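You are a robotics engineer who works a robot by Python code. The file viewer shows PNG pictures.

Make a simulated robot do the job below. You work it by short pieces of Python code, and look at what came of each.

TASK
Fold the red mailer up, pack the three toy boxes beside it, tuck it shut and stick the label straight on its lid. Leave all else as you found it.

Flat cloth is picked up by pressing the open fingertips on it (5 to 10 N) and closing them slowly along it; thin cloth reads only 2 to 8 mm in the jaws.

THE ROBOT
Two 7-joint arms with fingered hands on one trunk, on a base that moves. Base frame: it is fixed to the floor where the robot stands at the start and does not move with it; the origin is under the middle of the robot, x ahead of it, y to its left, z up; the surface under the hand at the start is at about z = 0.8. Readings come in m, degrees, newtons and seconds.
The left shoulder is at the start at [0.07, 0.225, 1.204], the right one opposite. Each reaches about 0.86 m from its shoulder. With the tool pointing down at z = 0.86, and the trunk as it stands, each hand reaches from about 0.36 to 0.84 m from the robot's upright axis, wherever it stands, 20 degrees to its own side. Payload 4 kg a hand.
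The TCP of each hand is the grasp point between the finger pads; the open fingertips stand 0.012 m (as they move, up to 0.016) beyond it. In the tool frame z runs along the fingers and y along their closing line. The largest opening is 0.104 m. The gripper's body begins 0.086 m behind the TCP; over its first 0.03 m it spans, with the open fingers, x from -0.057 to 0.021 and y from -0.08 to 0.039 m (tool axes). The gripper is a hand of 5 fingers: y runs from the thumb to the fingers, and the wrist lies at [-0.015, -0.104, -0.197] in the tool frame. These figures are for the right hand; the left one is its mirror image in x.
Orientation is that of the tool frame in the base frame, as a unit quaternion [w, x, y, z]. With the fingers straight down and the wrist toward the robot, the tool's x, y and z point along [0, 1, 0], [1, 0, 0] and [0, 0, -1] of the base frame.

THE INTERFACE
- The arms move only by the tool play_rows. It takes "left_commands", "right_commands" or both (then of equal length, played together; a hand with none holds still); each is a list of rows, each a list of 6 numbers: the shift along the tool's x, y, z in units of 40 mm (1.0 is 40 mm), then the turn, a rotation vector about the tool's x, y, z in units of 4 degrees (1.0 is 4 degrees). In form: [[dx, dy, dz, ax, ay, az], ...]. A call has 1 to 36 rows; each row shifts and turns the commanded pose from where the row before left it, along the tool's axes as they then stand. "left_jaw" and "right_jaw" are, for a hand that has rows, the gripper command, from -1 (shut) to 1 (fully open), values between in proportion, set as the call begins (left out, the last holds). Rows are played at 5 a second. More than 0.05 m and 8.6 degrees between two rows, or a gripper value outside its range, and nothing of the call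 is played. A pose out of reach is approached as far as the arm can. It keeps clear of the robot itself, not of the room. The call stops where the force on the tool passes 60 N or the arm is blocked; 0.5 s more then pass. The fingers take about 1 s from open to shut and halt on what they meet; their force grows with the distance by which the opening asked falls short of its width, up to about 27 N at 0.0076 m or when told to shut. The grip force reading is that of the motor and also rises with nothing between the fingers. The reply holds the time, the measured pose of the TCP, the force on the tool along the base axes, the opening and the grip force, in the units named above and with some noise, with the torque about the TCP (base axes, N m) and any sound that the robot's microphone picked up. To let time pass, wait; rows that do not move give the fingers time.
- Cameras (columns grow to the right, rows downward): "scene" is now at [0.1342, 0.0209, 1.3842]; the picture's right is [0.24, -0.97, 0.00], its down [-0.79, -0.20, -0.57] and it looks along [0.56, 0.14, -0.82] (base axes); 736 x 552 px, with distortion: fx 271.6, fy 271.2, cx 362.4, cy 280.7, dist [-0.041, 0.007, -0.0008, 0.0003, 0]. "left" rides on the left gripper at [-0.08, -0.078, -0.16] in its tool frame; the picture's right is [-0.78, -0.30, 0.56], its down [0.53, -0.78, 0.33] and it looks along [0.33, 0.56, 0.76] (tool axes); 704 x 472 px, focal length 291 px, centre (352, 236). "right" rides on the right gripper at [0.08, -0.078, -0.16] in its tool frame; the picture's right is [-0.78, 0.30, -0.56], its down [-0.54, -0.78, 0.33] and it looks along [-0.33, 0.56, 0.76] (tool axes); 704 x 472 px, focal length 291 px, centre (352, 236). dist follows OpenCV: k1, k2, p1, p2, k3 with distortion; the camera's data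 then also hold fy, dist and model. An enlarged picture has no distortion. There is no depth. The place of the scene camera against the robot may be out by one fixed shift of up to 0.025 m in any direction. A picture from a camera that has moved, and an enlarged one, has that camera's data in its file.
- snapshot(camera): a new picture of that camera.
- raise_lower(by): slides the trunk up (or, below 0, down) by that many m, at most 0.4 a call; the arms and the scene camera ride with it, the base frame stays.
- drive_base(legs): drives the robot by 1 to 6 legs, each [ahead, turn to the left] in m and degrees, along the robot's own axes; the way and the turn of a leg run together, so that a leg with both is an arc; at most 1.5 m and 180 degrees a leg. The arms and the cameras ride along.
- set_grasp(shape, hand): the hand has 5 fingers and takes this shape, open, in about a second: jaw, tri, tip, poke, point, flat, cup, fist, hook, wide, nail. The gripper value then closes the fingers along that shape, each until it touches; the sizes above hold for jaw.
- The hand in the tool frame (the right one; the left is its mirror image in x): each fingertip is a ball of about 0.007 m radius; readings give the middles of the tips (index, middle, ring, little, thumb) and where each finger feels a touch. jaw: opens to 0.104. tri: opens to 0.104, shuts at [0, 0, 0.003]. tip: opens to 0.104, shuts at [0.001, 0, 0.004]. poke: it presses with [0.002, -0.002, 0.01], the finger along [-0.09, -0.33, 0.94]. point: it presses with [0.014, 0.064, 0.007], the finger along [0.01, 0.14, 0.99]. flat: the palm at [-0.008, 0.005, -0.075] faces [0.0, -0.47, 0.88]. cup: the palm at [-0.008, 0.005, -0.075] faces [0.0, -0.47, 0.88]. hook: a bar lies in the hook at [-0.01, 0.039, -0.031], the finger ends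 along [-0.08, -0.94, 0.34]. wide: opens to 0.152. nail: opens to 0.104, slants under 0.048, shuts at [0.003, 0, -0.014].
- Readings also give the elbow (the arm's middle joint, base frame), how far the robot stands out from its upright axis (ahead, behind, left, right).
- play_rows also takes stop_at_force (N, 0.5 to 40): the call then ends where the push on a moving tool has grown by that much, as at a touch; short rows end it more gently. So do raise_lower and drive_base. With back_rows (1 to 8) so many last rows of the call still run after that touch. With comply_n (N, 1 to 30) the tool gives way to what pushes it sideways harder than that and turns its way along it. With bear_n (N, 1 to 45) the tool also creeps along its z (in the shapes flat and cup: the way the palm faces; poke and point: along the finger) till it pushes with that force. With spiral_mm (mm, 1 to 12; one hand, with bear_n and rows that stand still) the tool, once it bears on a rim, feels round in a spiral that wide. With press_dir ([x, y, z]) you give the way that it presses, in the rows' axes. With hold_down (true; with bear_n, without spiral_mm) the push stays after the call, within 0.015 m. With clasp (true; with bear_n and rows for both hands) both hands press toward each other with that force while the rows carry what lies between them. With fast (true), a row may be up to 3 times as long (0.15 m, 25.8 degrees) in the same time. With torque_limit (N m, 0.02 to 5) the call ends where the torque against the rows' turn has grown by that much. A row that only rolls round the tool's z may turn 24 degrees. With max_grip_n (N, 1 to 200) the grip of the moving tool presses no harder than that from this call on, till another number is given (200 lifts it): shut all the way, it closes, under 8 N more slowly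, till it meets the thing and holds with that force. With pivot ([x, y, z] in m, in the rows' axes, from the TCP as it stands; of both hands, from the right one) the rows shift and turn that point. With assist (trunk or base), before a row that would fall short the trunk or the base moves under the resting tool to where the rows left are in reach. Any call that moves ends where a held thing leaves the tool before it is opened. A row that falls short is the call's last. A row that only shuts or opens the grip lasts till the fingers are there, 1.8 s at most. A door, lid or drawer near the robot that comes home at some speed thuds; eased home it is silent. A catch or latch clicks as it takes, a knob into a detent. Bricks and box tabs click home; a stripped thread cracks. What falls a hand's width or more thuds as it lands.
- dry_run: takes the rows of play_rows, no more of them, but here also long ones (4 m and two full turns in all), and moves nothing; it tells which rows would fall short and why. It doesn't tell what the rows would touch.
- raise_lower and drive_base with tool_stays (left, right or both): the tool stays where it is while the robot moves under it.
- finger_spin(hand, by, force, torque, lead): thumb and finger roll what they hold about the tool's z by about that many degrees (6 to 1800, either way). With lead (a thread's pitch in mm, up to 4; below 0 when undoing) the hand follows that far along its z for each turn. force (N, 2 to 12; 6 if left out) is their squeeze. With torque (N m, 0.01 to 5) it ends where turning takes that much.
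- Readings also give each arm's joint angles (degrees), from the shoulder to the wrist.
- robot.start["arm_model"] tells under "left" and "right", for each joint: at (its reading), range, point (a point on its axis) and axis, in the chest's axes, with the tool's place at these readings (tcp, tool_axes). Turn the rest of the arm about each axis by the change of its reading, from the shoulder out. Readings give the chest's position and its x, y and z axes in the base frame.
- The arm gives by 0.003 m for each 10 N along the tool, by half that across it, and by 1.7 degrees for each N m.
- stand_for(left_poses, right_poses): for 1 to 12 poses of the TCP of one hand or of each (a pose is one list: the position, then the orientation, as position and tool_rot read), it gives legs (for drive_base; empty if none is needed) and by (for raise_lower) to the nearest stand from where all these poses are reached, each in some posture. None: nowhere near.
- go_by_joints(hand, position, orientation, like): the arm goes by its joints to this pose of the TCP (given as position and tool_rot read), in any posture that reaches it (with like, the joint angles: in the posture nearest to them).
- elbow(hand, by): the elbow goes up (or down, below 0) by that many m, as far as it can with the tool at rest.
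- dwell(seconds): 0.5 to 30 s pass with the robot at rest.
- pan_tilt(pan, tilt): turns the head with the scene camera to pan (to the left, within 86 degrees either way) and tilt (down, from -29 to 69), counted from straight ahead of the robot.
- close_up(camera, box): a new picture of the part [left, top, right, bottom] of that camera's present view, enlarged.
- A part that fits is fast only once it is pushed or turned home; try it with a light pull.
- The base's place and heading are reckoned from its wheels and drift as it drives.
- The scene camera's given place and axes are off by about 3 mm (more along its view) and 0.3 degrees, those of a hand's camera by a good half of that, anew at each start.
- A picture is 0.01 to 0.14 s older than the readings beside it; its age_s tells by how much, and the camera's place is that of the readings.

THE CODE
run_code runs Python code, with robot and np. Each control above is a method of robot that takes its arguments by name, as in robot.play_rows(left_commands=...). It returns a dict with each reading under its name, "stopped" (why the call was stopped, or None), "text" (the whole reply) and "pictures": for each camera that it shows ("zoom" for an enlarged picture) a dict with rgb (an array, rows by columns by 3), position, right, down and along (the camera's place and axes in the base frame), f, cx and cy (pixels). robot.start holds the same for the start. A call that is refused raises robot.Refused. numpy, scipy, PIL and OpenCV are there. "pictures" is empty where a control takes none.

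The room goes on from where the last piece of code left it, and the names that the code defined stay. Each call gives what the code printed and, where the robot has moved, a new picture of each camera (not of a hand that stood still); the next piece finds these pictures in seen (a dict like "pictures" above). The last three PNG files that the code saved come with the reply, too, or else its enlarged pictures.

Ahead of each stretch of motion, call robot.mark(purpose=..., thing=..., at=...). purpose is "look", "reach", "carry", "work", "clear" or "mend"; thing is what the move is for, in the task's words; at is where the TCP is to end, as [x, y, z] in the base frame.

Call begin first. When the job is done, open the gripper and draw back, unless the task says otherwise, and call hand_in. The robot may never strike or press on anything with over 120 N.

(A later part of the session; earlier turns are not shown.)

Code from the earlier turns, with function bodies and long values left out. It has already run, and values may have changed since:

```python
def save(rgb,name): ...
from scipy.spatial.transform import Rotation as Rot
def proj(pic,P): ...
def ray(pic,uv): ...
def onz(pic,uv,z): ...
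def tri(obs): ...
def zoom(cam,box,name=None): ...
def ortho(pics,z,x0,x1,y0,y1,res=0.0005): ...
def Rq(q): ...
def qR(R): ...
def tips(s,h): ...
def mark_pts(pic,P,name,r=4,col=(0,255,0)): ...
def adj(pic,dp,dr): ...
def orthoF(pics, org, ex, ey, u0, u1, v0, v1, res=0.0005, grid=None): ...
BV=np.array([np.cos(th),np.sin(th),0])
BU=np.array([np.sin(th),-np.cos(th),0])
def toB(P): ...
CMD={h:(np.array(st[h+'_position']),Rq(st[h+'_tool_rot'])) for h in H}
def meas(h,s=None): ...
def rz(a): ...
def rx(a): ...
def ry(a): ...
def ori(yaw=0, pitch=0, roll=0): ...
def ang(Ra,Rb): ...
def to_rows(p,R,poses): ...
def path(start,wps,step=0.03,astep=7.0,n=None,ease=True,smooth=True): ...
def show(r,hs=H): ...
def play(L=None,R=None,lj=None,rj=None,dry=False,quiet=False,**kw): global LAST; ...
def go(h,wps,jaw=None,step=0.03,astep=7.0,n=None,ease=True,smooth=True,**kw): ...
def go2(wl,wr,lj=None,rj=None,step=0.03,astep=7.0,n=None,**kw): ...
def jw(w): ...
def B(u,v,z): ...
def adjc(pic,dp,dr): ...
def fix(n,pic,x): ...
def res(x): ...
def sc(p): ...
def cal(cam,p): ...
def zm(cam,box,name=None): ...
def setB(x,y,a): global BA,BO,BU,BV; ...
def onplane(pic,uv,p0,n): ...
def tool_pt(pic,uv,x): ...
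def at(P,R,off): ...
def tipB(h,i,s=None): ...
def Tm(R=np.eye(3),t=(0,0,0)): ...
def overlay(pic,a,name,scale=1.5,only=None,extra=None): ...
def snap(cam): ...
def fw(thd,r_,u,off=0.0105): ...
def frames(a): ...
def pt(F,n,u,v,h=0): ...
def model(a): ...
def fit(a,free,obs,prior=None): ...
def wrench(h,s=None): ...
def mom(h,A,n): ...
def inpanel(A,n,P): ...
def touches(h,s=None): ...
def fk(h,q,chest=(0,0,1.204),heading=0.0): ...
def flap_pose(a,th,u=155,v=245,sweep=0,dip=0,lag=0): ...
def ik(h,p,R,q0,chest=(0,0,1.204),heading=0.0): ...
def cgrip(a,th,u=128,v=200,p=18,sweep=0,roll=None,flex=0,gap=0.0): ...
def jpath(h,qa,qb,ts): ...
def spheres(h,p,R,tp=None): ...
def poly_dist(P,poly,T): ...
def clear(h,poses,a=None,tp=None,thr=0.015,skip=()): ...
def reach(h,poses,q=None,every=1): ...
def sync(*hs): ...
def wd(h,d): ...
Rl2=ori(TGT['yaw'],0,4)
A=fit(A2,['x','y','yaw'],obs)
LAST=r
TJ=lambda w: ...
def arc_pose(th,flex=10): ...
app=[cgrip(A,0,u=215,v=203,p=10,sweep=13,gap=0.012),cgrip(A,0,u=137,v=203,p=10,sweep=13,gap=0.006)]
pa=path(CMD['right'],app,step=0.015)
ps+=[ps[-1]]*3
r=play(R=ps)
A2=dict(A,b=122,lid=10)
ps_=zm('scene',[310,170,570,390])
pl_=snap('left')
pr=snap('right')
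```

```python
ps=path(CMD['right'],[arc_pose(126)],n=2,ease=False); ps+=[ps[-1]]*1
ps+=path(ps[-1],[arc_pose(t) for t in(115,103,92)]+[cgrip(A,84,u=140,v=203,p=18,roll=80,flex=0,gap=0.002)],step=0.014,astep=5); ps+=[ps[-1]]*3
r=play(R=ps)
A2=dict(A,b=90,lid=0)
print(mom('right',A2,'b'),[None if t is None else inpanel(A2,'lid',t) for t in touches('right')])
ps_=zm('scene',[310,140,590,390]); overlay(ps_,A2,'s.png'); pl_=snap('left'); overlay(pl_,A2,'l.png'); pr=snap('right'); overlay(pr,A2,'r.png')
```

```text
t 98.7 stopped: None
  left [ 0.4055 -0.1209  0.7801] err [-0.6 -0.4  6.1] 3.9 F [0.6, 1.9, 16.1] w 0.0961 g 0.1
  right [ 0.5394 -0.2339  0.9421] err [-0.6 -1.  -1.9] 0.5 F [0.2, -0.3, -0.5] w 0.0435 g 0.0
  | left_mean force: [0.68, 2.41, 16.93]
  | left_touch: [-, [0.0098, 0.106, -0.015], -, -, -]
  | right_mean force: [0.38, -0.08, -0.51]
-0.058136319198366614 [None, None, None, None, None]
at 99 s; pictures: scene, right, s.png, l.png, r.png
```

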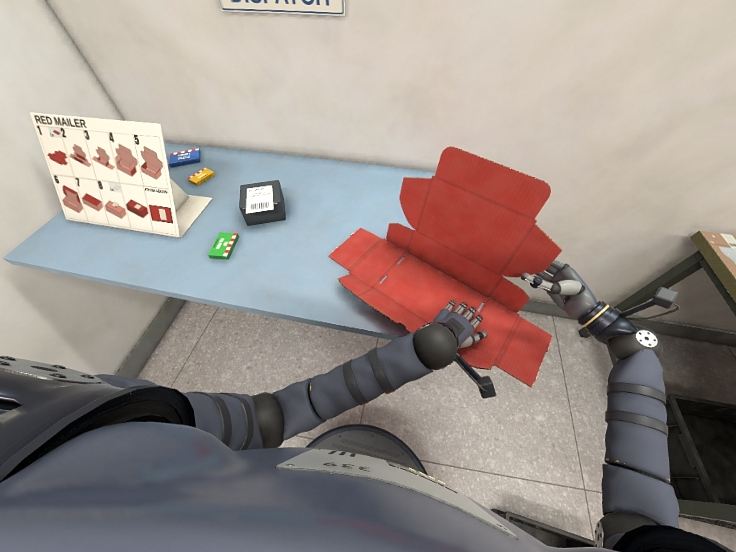

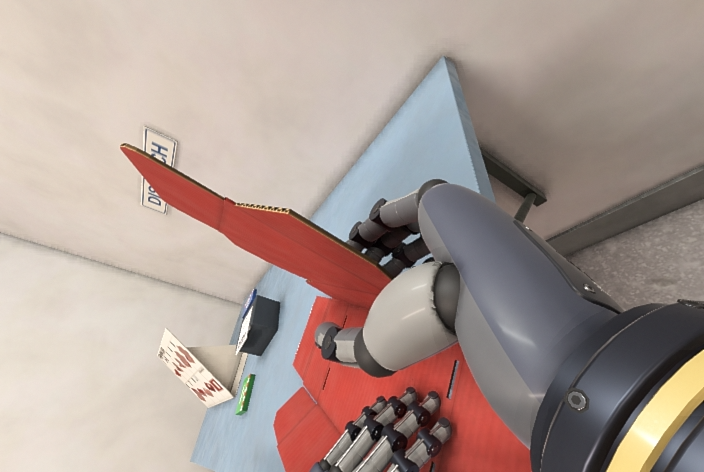

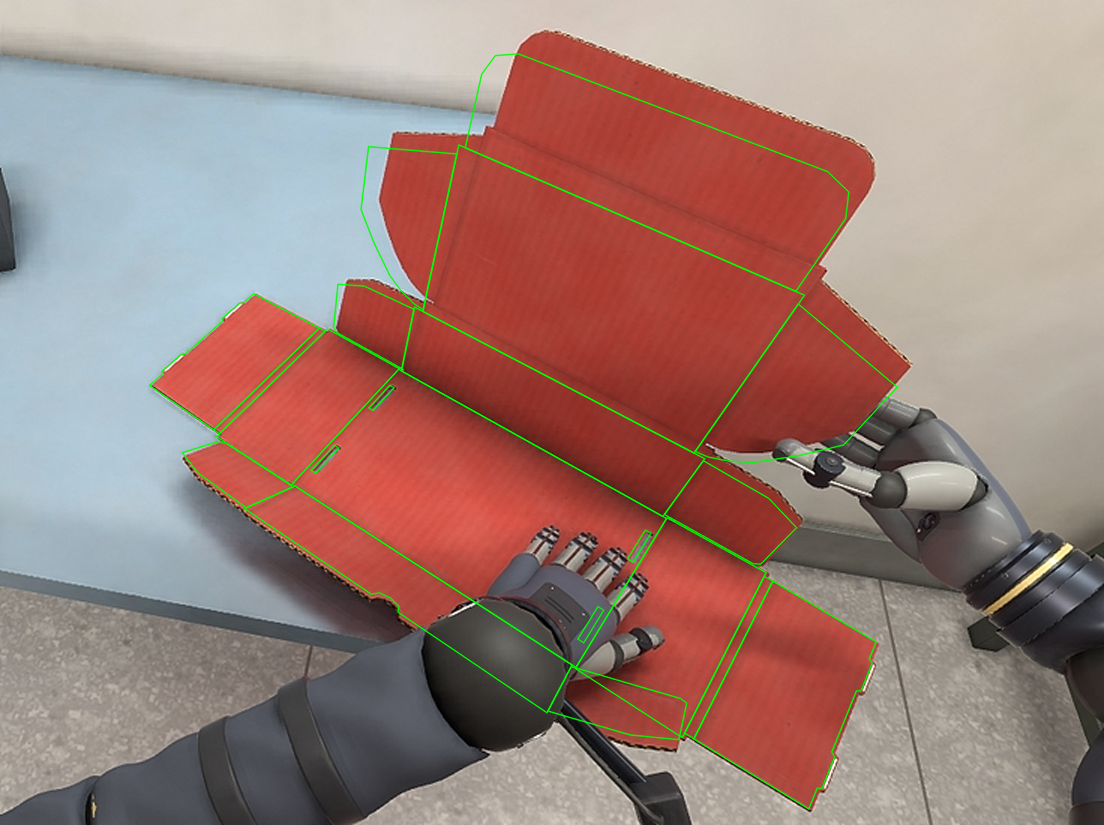

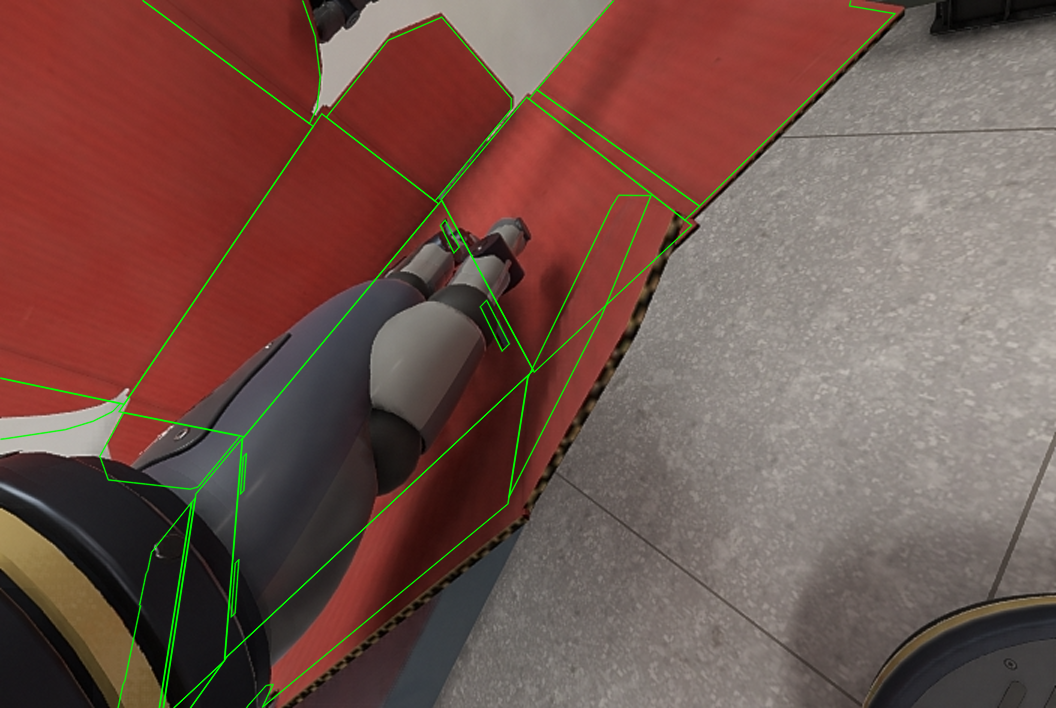

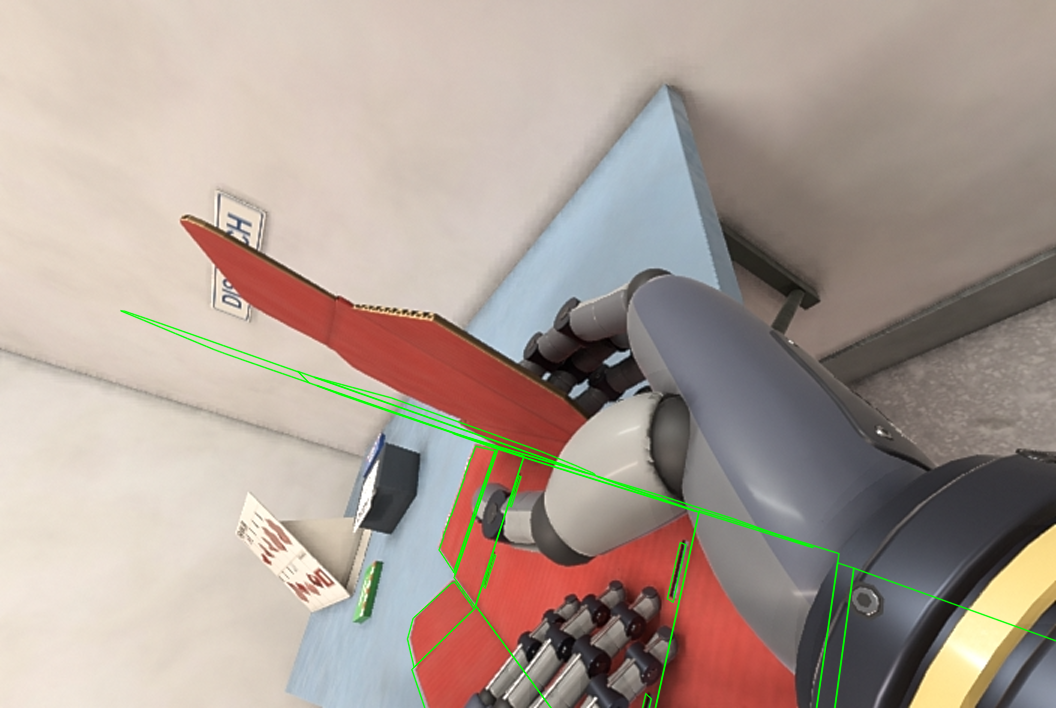

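```python
obs=[(ps_,1.5,uv,sp) for uv,sp in [((393,133),('dL',-184,281)),((909,365),('dR',184,281)),((801,520),('bR',198,139)),((487,128),('lid',-115,312)),((825,269),('lid',115,312)),((347,281),('bL',-198,139)),((878,642),('iR',287.5,73.5)),((253,294),('iL',-287.5,73.5)),((151,385),('iL',-287.5,-73.5)),((812,807),('iR',287.5,-73.5)),((184,455),('fL',-198,-139)),((678,748),('fR',198,-139))]]
obs+=[(pl_,1.5,uv,sp) for uv,sp in [((442,13),('bR',198,139)),((128,392),('b',-123,157.5)),((523,516),('f',123,-157.5)),((677,212),('fR',198,-139))]]
obs+=[(pr,1.5,uv,sp) for uv,sp in [((432,320),('dR',184,281)),((338,299),('lid',115,312))]]
A2=fit(A2,['x','y','yaw','b','lid','dR','f','fR'],obs)
print([inpanel(A2,'dR',t) for t in tips(LAST,'right')])
z_=zm('right',[330,200,430,300],'r.png')
```

```text
{'x': 0.5291, 'y': -0.0628, 'z': 0.803, 'yaw': -24.6, 'f': 32.0, 'fR': 18.1, 'tx': 0, 'ty': 0, 'b': 78.6, 'oR': 0, 'lid': 4.0, 'dR': 2.6}
[2.1 1.9 1.3 2.3 1.3 2.1 1.4 1.3 0.3 3.3 1.6 2.2 1.3 0.9 1.1 1.1 1.  1. ]
[array([137.7, 222.2,  -5.5]), array([138.7, 206.2,  -4.9]), array([142.1, 188.1,  -6.5]), array([151.4, 173.8, -12.3]), array([159.7, 218.8,  49.3])]
at 99 s; pictures: r.png
```

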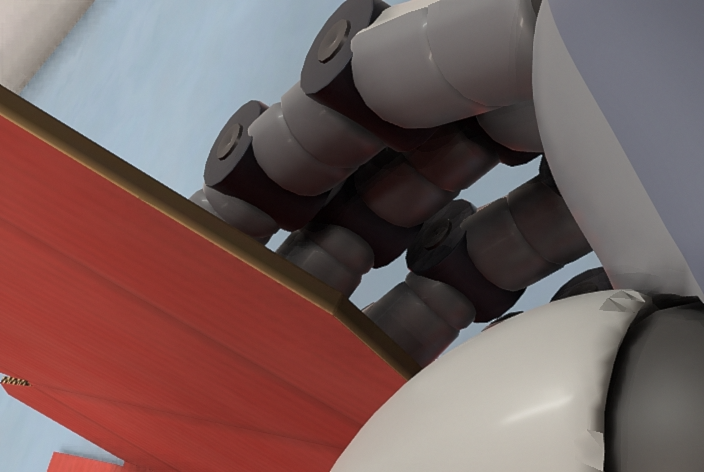

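```python
A.update(x=A2['x'],y=A2['y'],yaw=A2['yaw'],f=32,fR=18); setB(A['x'],A['y'],A['yaw'])
def arc2(th): return cgrip(A,th,u=140,v=205,p=18,roll=min(0.75*th+12,108),flex=7,gap=0.002+max(0,th-115)*0.0002)
for b in(134,140,146):
    aa=dict(A,b=b,lid=7,dR=8)
    clear('left',[meas('left')],aa,thr=0.03,skip=['thb']+['tip%d'%i for i in range(5)])
    clear('right',[arc2(b)],aa,thr=0.02)
    SL=spheres('left',*meas('left')); SR=spheres('right',*arc2(b))
    print(sorted([(round(1000*(np.linalg.norm(SL[a][0]-SR[c][0])-SL[a][1]-SR[c][1])),a,c) for a in SL for c in SR])[:3])
reach('right',[arc2(t) for t in(90,120,146)]);
```

```text
left clear: {'wrist/tuck': (11, 0), 'flange/tuck': (24, 0), 'palm1/f': (29, 0)}
right clear: {'tip0/dR': (18, 0), 'tip1/lid': (19, 0), 'tip1/dR': (9, 0), 'tip2/lid': (20, 0), 'tip2/dR': (2, 0), 'tip3/bR': (12, 0), 'tip3/dR': (1, 0), 'tip4/dR': (10, 0)}
[(29, 'kn1', 'tip4'), (42, 'palm1', 'tip4'), (47, 'kn2', 'tip4')]
left clear: {'wrist/tuck': (-17, 0), 'flange/lid': (14, 0), 'flange/tuck': (-4, 0), 'flange/dR': (25, 0), 'palm1/f': (29, 0), 'palm1/lid': (24, 0), 'palm1/dR': (24, 0), 'palm2/lid': (19, 0), 'palm2/tuck': (30, 0), 'heel1/lid': (24, 0), 'heel1/tuck': (23, 0), 'heel1/dR': (26, 0), 'heel2/lid': (19, 0), 'heel2/tuck': (19, 0), 'kn1/lid': (28, 0), 'kn1/dR': (27, 0), 'kn2/lid': (23, 0), 'kn2/dR': (28, 0), 'kn3/lid': (20, 0)}
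right clear: {'tip1/dR': (10, 0), 'tip2/lid': (19, 0), 'tip2/dR': (1, 0), 'tip3/bR': (12, 0), 'tip3/dR': (-1, 0), 'tip4/dR': (5, 0)}
[(23, 'kn1', 'tip4'), (35, 'palm1', 'tip4'), (43, 'kn2', 'tip4')]
left clear: {'wrist/tuck': (-26, 0), 'flange/lid': (1, 0), 'flange/tuck': (-33, 0), 'flange/dR': (15, 0), 'palm1/f': (29, 0), 'palm1/lid': (2, 0), 'palm1/tuck': (13, 0), 'palm1/dR': (3, 0), 'palm2/lid': (-2, 0), 'palm2/tuck': (13, 0), 'palm2/dR': (24, 0), 'heel1/lid': (0, 0), 'heel1/tuck': (-2, 0), 'heel1/dR': (5, 0), 'heel2/lid': (-5, 0), 'heel2/tuck': (-6, 0), 'heel2/dR': (25, 0), 'kn1/lid': (11, 0), 'kn1/dR': (10, 0), 'kn2/lid': (7, 0), 'kn2/dR': (14, 0), 'kn3/lid': (3, 0)}
right clear: {'tip1/dR': (11, 0), 'tip2/lid': (19, 0), 'tip2/dR': (1, 0), 'tip3/bR': (13, 0), 'tip3/dR': (-3, 0), 'tip4/dR': (-1, 0)}
[(18, 'kn1', 'tip4'), (30, 'palm1', 'tip4'), (34, 'tip4', 'tip3')]
0:0/0[  1  21  13  96  99 -59  25]
1:0/0[ -8  12  18 101 105 -62  -6]
2:0/0[-14   8  18 100 109 -63 -21]
2:0/0[-14   9  17 100 109 -63 -21]
at 99 s; pictures: none, as the robot has not moved
```

```python
robot.mark(purpose='work',thing='back wall of the red mailer (overfold its crease)',at=[float(x) for x in arc2(141)[0]])
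ps=path(CMD['right'],[arc2(t) for t in(92,105,118,130,141)],step=0.013,astep=5); ps+=[ps[-1]]*8
r=play(R=ps)
A2=dict(A,b=141,lid=4,dR=6)
print(mom('right',A2,'b'),[None if t is None else inpanel(A2,'lid',t) for t in touches('right')])
pr=snap('right'); overlay(pr,A2,'r.png'); pl_=snap('left'); overlay(pl_,A2,'l.png')
```

```text
t 103.3 stopped: None
  left [ 0.4057 -0.1203  0.7785] err [-0.4  0.2  4.5] 3.9 F [1.2, 1.8, 16.9] w 0.0961 g 0.1
  right [ 0.4293 -0.1862  0.8928] err [ 0.1 -2.3 -1.6] 0.6 F [1.7, -1.7, 2.2] w 0.0433 g 0.0
  | left_mean force: [0.55, 2.56, 17.06]
  | left_touch: [-, [0.01, 0.1058, -0.0165], -, -, -]
  | right_mean force: [2.18, -1.7, 2.01]
  | right_touch: [-, -, [-0.0311, 0.0275, 0.005], -, -]
-0.33968246811288116 [None, None, array([140.5, 188. ,  -1.5]), None, None]
at 103 s; pictures: scene, right, r.png, l.png
```

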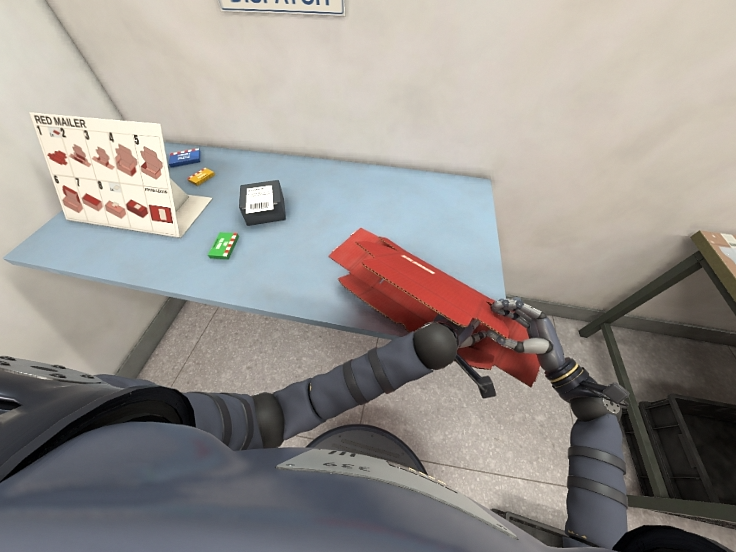

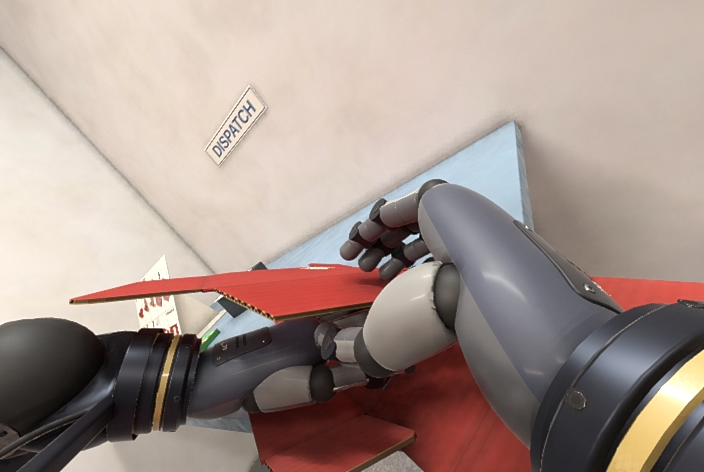

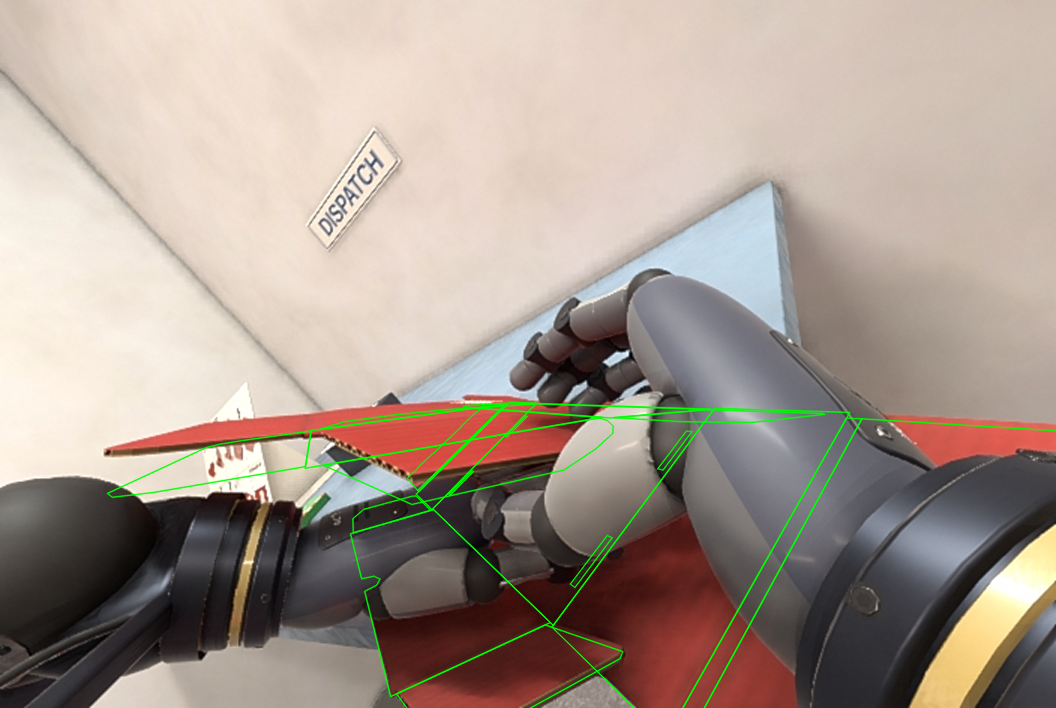

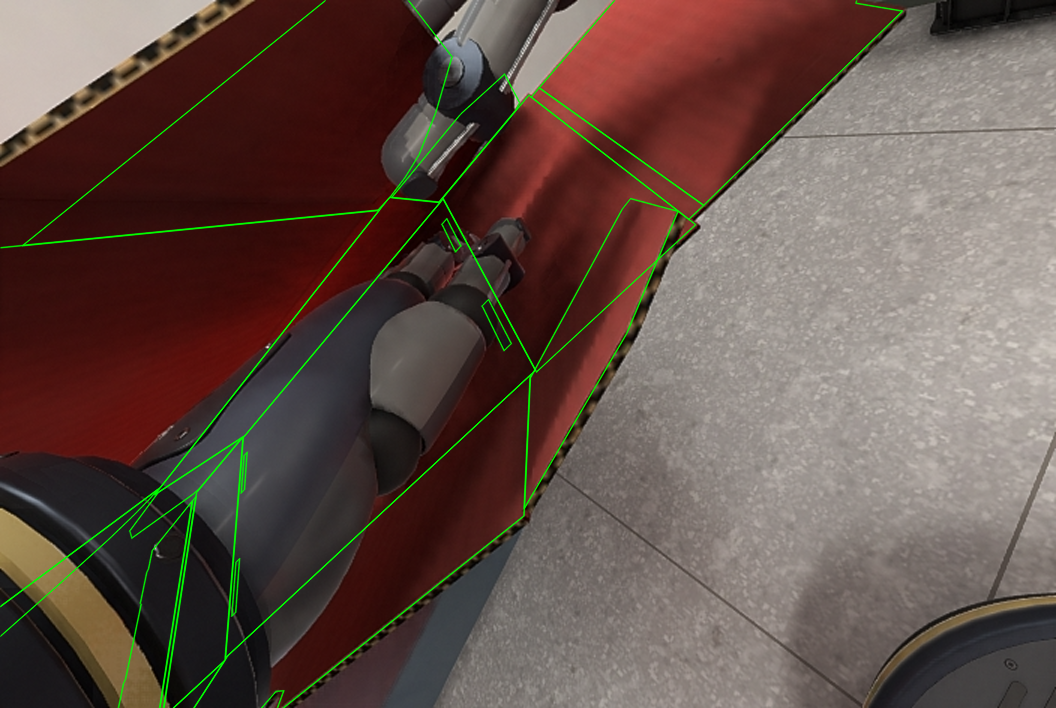

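```python
ps_=zm('scene',[310,190,570,390]); overlay(ps_,A2,'s.png')
z_=zm('right',[40,230,400,400],'r.png')
```

```text
at 103 s; pictures: s.png, r.png
```

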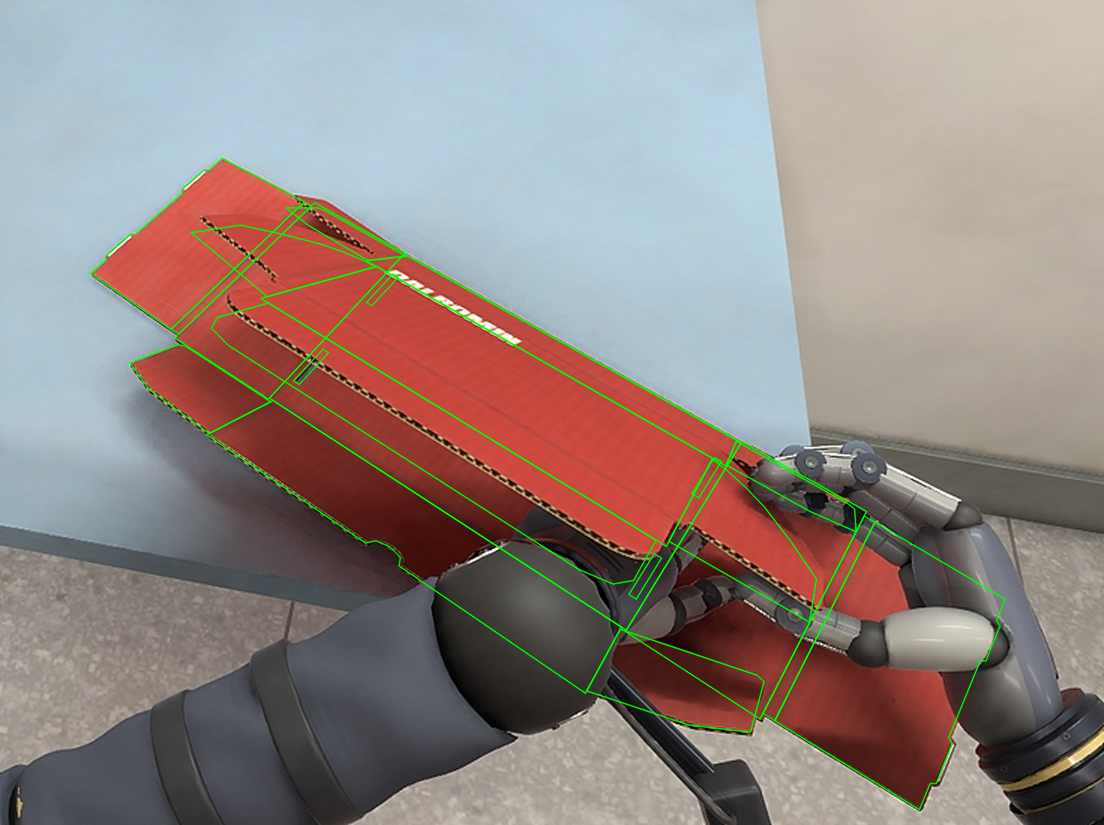

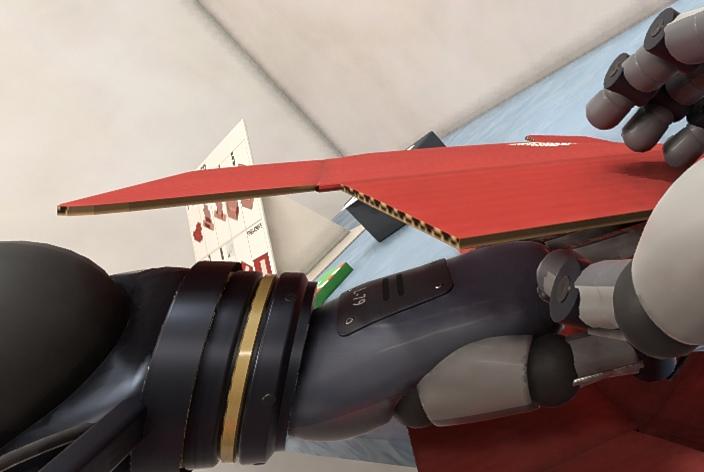

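```python
obs=[(ps_,1.5,uv,sp) for uv,sp in [((202,218),('dL',-184,281,-1.5)),((818,610),('dR',184,281,-1.5)),((295,197),('bL',-198,139,-1.5)),((375,253),('b',-123,157.5,-1.5)),((276,280),('dL',-115,305,-1.5))]]
obs+=[(z_,1,uv,sp) for uv,sp in [((459,243),('dR',184,281,-1.5)),((317,188),('lid',115,312,-1.5)),((528,138),('bL',-198,139,-1.5))]]
A3=fit(A2,['b','lid','dR'],obs)
```

```text
{'x': 0.5291, 'y': -0.0628, 'z': 0.803, 'yaw': -24.6, 'f': 32, 'fR': 18, 'tx': 0, 'ty': 0, 'b': 135.0, 'oR': 0, 'lid': 8.8, 'dR': 9.7}
[4.  1.6 3.  4.4 3.5 1.3 2.5 2.4]
at 103 s; pictures: none, as the robot has not moved
```

```python
ps=path(CMD['right'],[arc2(t) for t in(128,112,96)]+[cgrip(A,80,u=143,v=203,p=18,roll=80,flex=4,gap=0.002),cgrip(A,73,u=165,v=195,p=18,roll=82,flex=2,gap=0.004),cgrip(A,73,u=212,v=175,p=18,roll=85,flex=0,gap=0.004)],step=0.016,astep=6)
robot.mark(purpose='clear',thing='back wall of the red mailer',at=[float(x) for x in ps[-1][0]])
r=play(R=ps)
A2=dict(A,b=79,lid=4,dR=3)
ps_=zm('scene',[310,140,590,390]); overlay(ps_,A2,'s.png'); pl_=snap('left'); overlay(pl_,A2,'l.png'); pr=snap('right'); overlay(pr,A2,'r.png')
```

```text
t 107.0 stopped: None
  left [ 0.4052 -0.12    0.7782] err [-0.9  0.5  4.2] 3.8 F [-0.1, 2.6, 16.4] w 0.0961 g 0.1
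  right [ 0.5206 -0.3081  0.9084] err [-2.  -2.3 -1. ] 0.4 F [-0.2, 0.6, -1.0] w 0.0436 g 0.0
  | left_touch: [-, [0.0106, 0.1057, -0.0162], -, -, -]
at 107 s; pictures: scene, right, s.png, l.png, r.png
```

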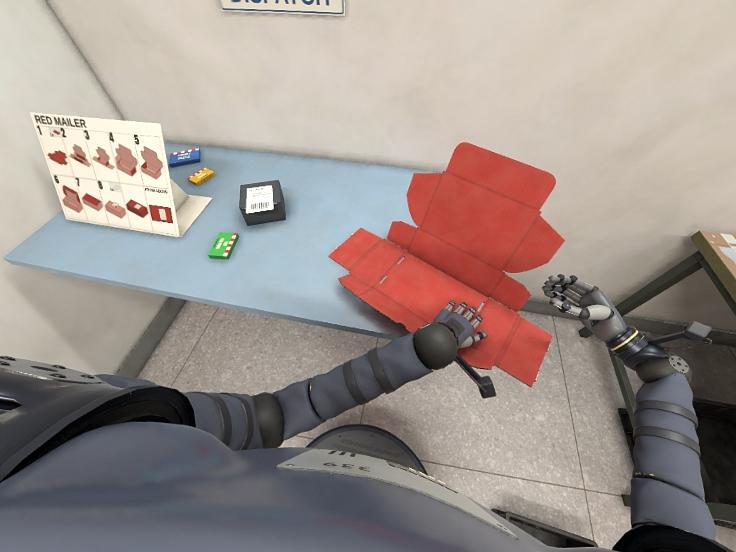

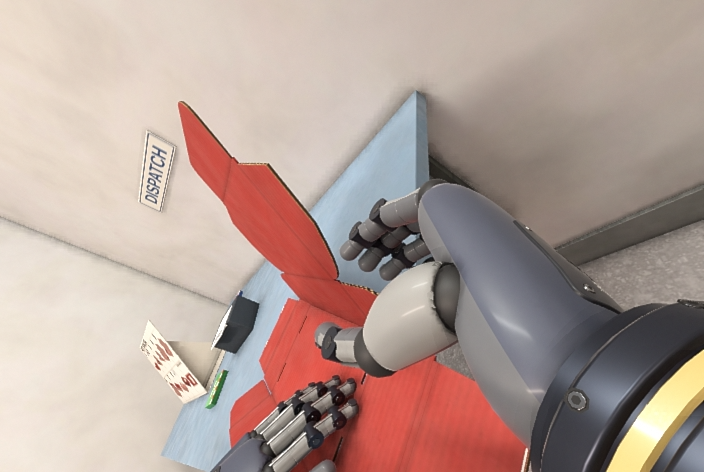

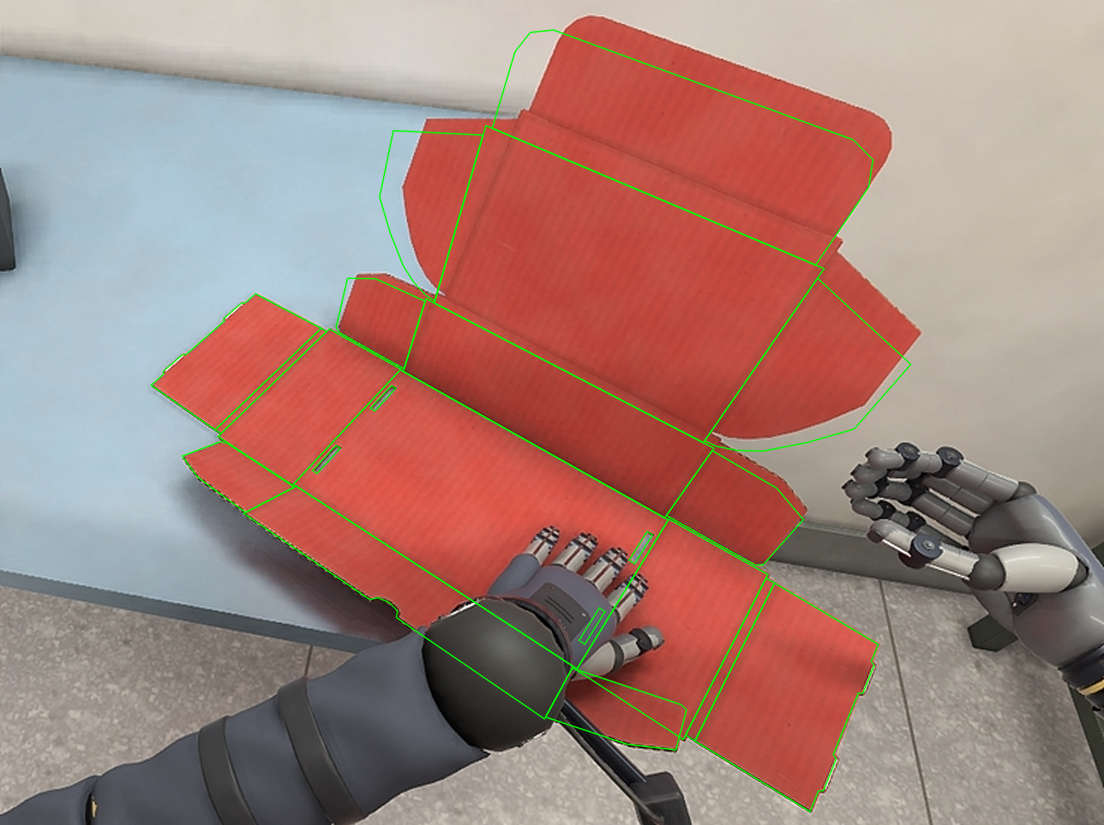

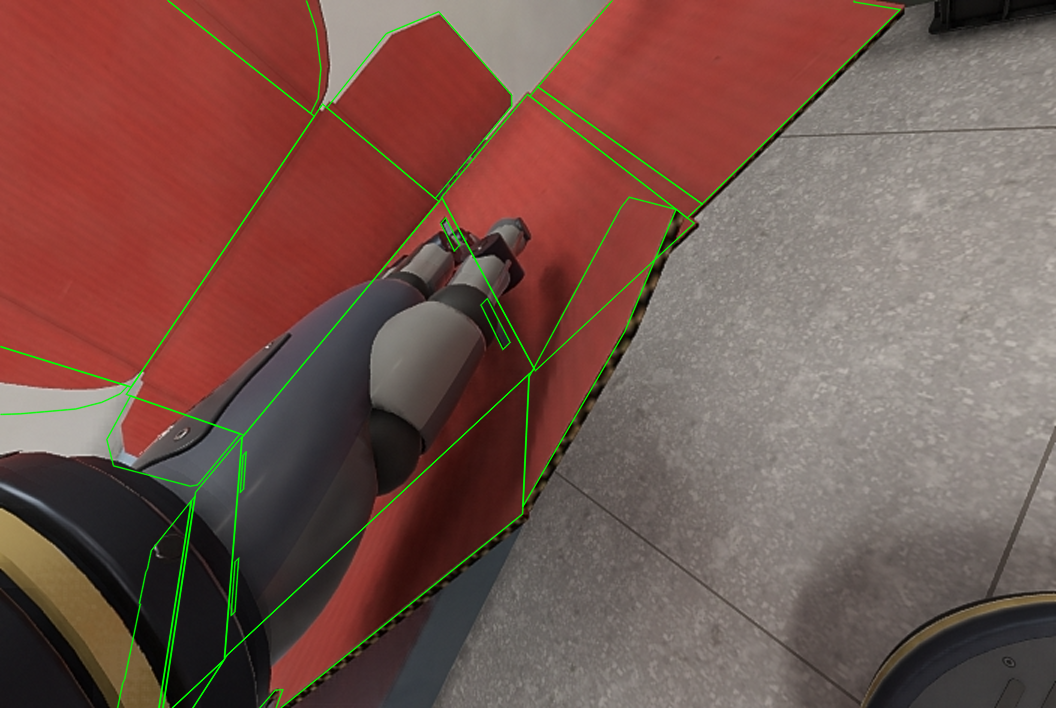

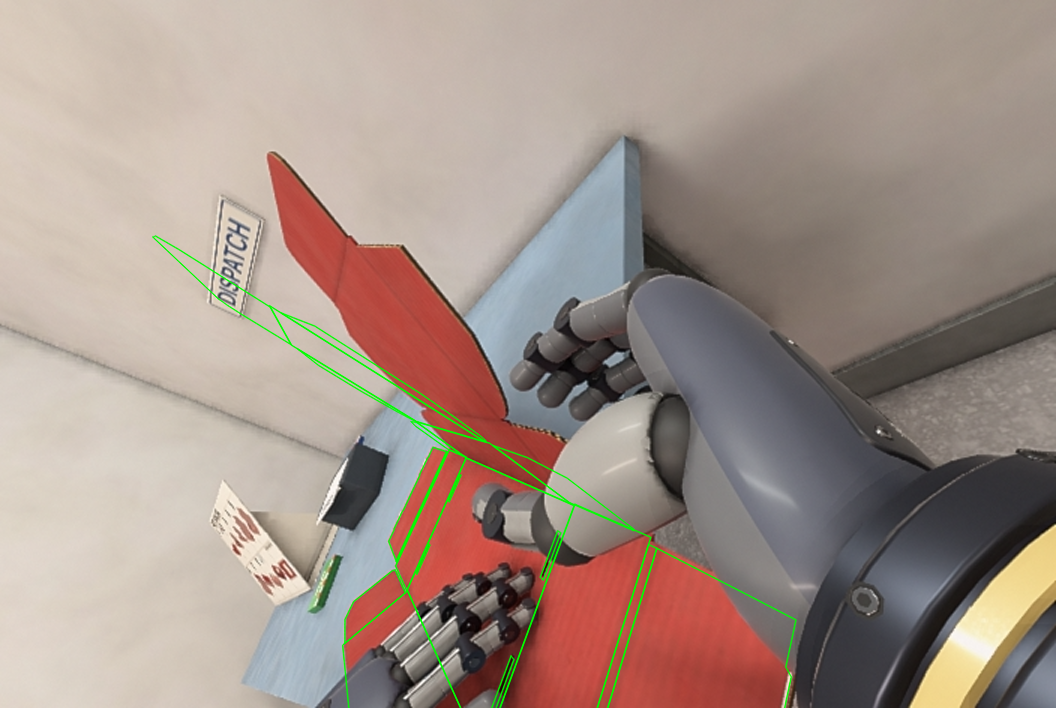

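```python
obs=[(ps_,1.5,uv,sp) for uv,sp in [((427,120),('dL',-184,281)),((920,333),('dR',184,281)),((806,511),('bR',198,139)),((522,110),('lid',-115,312)),((842,243),('lid',115,312)),((358,275),('bL',-198,139))]]
obs+=[(pl_,1.5,uv,sp) for uv,sp in [((438,13),('bR',198,139)),((142,374),('b',-123,157.5))]]
obs+=[(pr,1.5,uv,sp) for uv,sp in [((401,247),('dR',184,281)),((351,238),('lid',115,312))]]
A=fit(A2,['b','lid','dR'],obs)
```

```text
{'x': 0.5291, 'y': -0.0628, 'z': 0.803, 'yaw': -24.6, 'f': 32, 'fR': 18, 'tx': 0, 'ty': 0, 'b': 63.6, 'oR': 0, 'lid': 4.2, 'dR': 1.9}
[2.1 1.7 1.5 1.  3.1 1.7 1.7 2.2 1.2 1.4]
at 107 s; pictures: none, as the robot has not moved
```

```python
def RB(): return np.stack([BU,BV,[0,0,1]],1)
def jaw_extra(w):
    y=w/2+0.007; return [[x,min(y+0.016,0.064),-0.038] for x in(0.008,-0.011,-0.029)]+[[-0.046,min(y+0.01,0.06),-0.048],[0.001,-min(y+0.008,0.06),-0.028]]
def TJX(w,h='right'):
    a=np.array(TJ(w)+jaw_extra(w)); return a*(np.array([1,1,1]) if h=='right' else np.array([-1,1,1]))
MID=np.array([-0.0114,0.030,0.0039])
def side_R(p=0,dip=0,roll=90):
    # right hand from the right side, fingers to the left, index on top; roll 90 = palm toward the robot
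    R=np.stack([[0,0,1],BV,-BU],1)
    return Rot.from_rotvec(BU*np.radians(roll-90)).as_matrix()@R@ry(-dip)@rx(p)
def ear_b(phi,s=50,h=42,off=10.5):
    F=frames(dict(A,bR=phi)); k=min(1,phi/110)
    R=side_R(p=15-20*k,dip=14,roll=70+12*k)
    return at(pt(F,'bR',123+s,79+h,-off),R,MID)
phis=[0,20,40,60,80,100,115,130]
ear=[ear_b(0,s=90,off=16),ear_b(0,s=52,off=14)]+[ear_b(p) for p in phis[1:]]
clear('right',ear,[dict(A)]+[dict(A,bR=p) for p in phis],tp=TJX(0.045),thr=0.008)
reach('right',ear,every=2)
RLh=ori(A['yaw']-85,1.8); PLh=B(-0.042,0.028,0.8125)
clear('left',[(PLh,RLh)],dict(A,f=165,bR=130),tp=TJX(0.104,'left'),thr=0.015)
p,R=meas('left')
wl0=[(p+[0.01,0.012,0.05],ori(A['yaw']-3,0,2)),(B(0.03,-0.05,0.885),ori(A['yaw']-30,0,0))]
wl1=[(B(-0.02,0.01,0.88),ori(A['yaw']-68,1)),(PLh+[0,0,0.012],RLh)]
reach('left',wl0+wl1);
```

```text
right clear: {'tip0/bR': (-5, 4), 'tip1/bR': (-1, 2), 'tip2/bR': (2, 8)}
0:0/0[  3  32   9  81  99 -63  24]
2:0/0[ -2  28   8  93  90 -55  31]
4:0/0[-10  23   9 107  77 -45  38]
6:0/0[-13  15   5 113  59 -36  44]
8:0/0[-11  14   0 112  50 -32  50]
8:0/0[-11  17  -2 112  49 -30  53]
left clear: {'tip0/table': (3, 0), 'tip0/base': (0, 0), 'tip1/table': (2, 0), 'tip1/base': (-1, 0), 'tip2/table': (6, 0), 'tip2/base': (3, 0), 'tip2/b': (13, 0), 'tip3/b': (7, 0), 'tip4/table': (1, 0), 'tip4/base': (-2, 0)}
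0:0/0[ 26   2 -61 106   0 -87  37]
1:0/0[ 44  15 -59 104  39 -76  13]
2:0/0[ 59  13 -62  72  82 -70 -46]
3:0/0[ 64   5 -69  45  97 -74 -80]
3:0/0[ 65   5 -72  45 100 -73 -81]
at 107 s; pictures: none, as the robot has not moved
```

```python
p,R=meas('left'); CMD['left']=(p-[0,0,0.006],Rl2 if False else CMD['left'][1])
robot.mark(purpose='reach',thing='red mailer (left: new hold on its base; right: back right ear)',at=[float(x) for x in PLh])
pl2=path(CMD['left'],wl0,step=0.025,astep=6); pr_=path(CMD['right'],[ear[0]],n=len(pl2))
clear('left',pl2,A,skip=['thb'],thr=0.008); clear('right',pr_,A,tp=TJX(0.045),thr=0.008)
r=play(pl2,pr_)
r=robot.set_grasp(shape='jaw',hand='left'); LAST=r
sync('left')
pl2=path(CMD['left'],wl1,step=0.025,astep=6); clear('left',pl2,A,tp=TJX(0.104,'left'),thr=0.008)
play(L=pl2,dry=True);
```

```text
left clear: {'tip0/table': (-1, 0), 'tip0/base': (-3, 0), 'tip0/oR': (-4, 0), 'tip1/table': (-4, 0), 'tip1/base': (-7, 0), 'tip2/table': (1, 0), 'tip2/base': (-2, 0)}
right clear: {'tip1/bR': (7, 5), 'tip0/bR': (7, 7)}
t 109.9 stopped: None
  left [ 0.4688 -0.068   0.8813] err [-2.4  1.2 -3.7] 0.6 F [0.0, 0.1, -0.2] w 0.0961 g 0.1
  right [ 0.5185 -0.3016  0.8537] err [-0.7  0.2 -2.4] 0.4 F [0.3, 0.8, 0.5] w 0.0436 g 0.0
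left clear: {}
every row is in reach
left fingertips at the last pose, as now bent (base frame): [[0.546, -0.092, 0.825], [0.562, -0.1, 0.822], [0.577, -0.108, 0.828], [0.595, -0.106, 0.847], [0.58, 0.017, 0.818]]
at 111 s; pictures: scene, right, left
```

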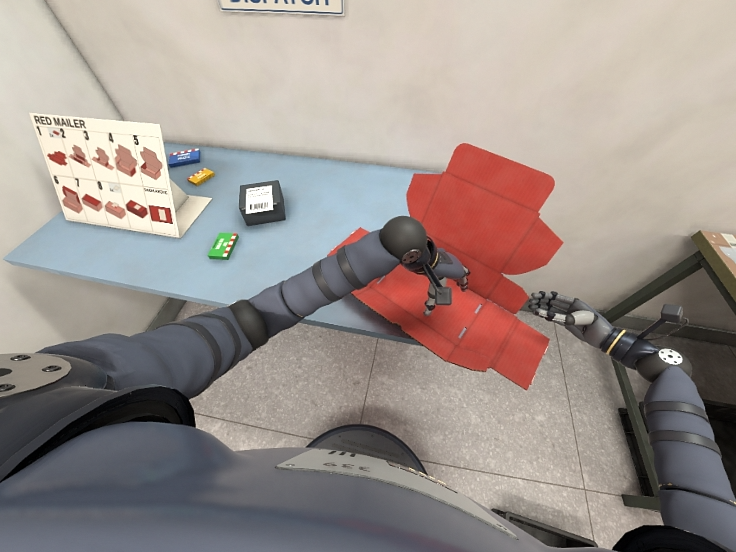

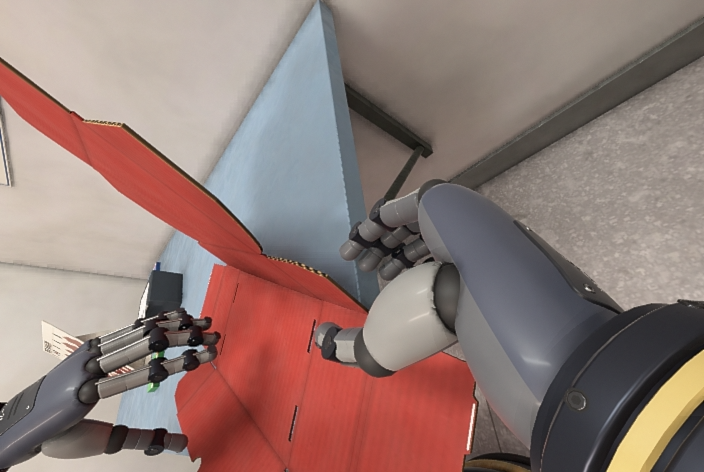

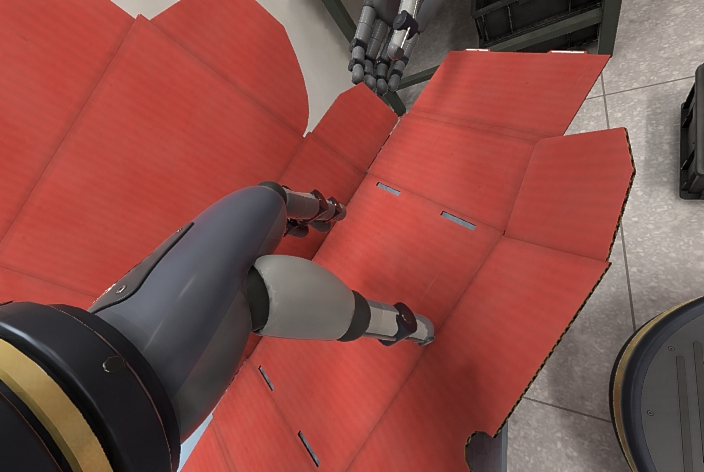

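```python
r=play(L=pl2,lj=1)
r=play(L=[CMD['left']]*8,bear_n=18,hold_down=True)
print(r['left_fingertips'],r['left_wrist_torque'])
ps_=zm('scene',[310,140,590,390]); overlay(ps_,A,'s.png'); pl_=snap('left'); overlay(pl_,A,'l.png'); pr=snap('right'); overlay(pr,A,'r.png')
```

```text
t 113.4 stopped: None
  left [ 0.5725 -0.0366  0.8239] err [ 0.4 -0.4 -0.6] 0.4 F [0.2, -0.2, 0.2] w 0.0965 g 0.0
  right [ 0.5187 -0.3018  0.8536] err [-0.5 -0.  -2.5] 0.4 F [0.1, 0.0, 0.1] w 0.0436 g 0.1
t 115.6 stopped: None
  left [ 0.5733 -0.0376  0.8116] err [-0.1  0.8  5.7] 0.7 F [-0.5, 4.3, 19.1] w 0.096 g 0.0
  right [ 0.517  -0.3011  0.8561] err [-2.2  0.7  0. ] 0.5 F [0.9, -0.2, 0.3] w 0.0436 g 0.1
  | left_mean force: [-0.63, 2.06, 12.07]
  | left_touch: [-, [0.0084, 0.0625, 0.0113], -, -, [-0.0022, -0.0642, 0.0073]]
  | right_mean force: [0.09, 0.02, -0.13]
[[-0.006, 0.0594, 0.0025], [0.0111, 0.0593, 0.0041], [0.0268, 0.0613, 0.0009], [0.0427, 0.0568, -0.0203], [0.0002, -0.0606, 0.0012]] [-0.09, -0.03, -0.05]
at 117 s; pictures: scene, left, s.png, l.png, r.png
```

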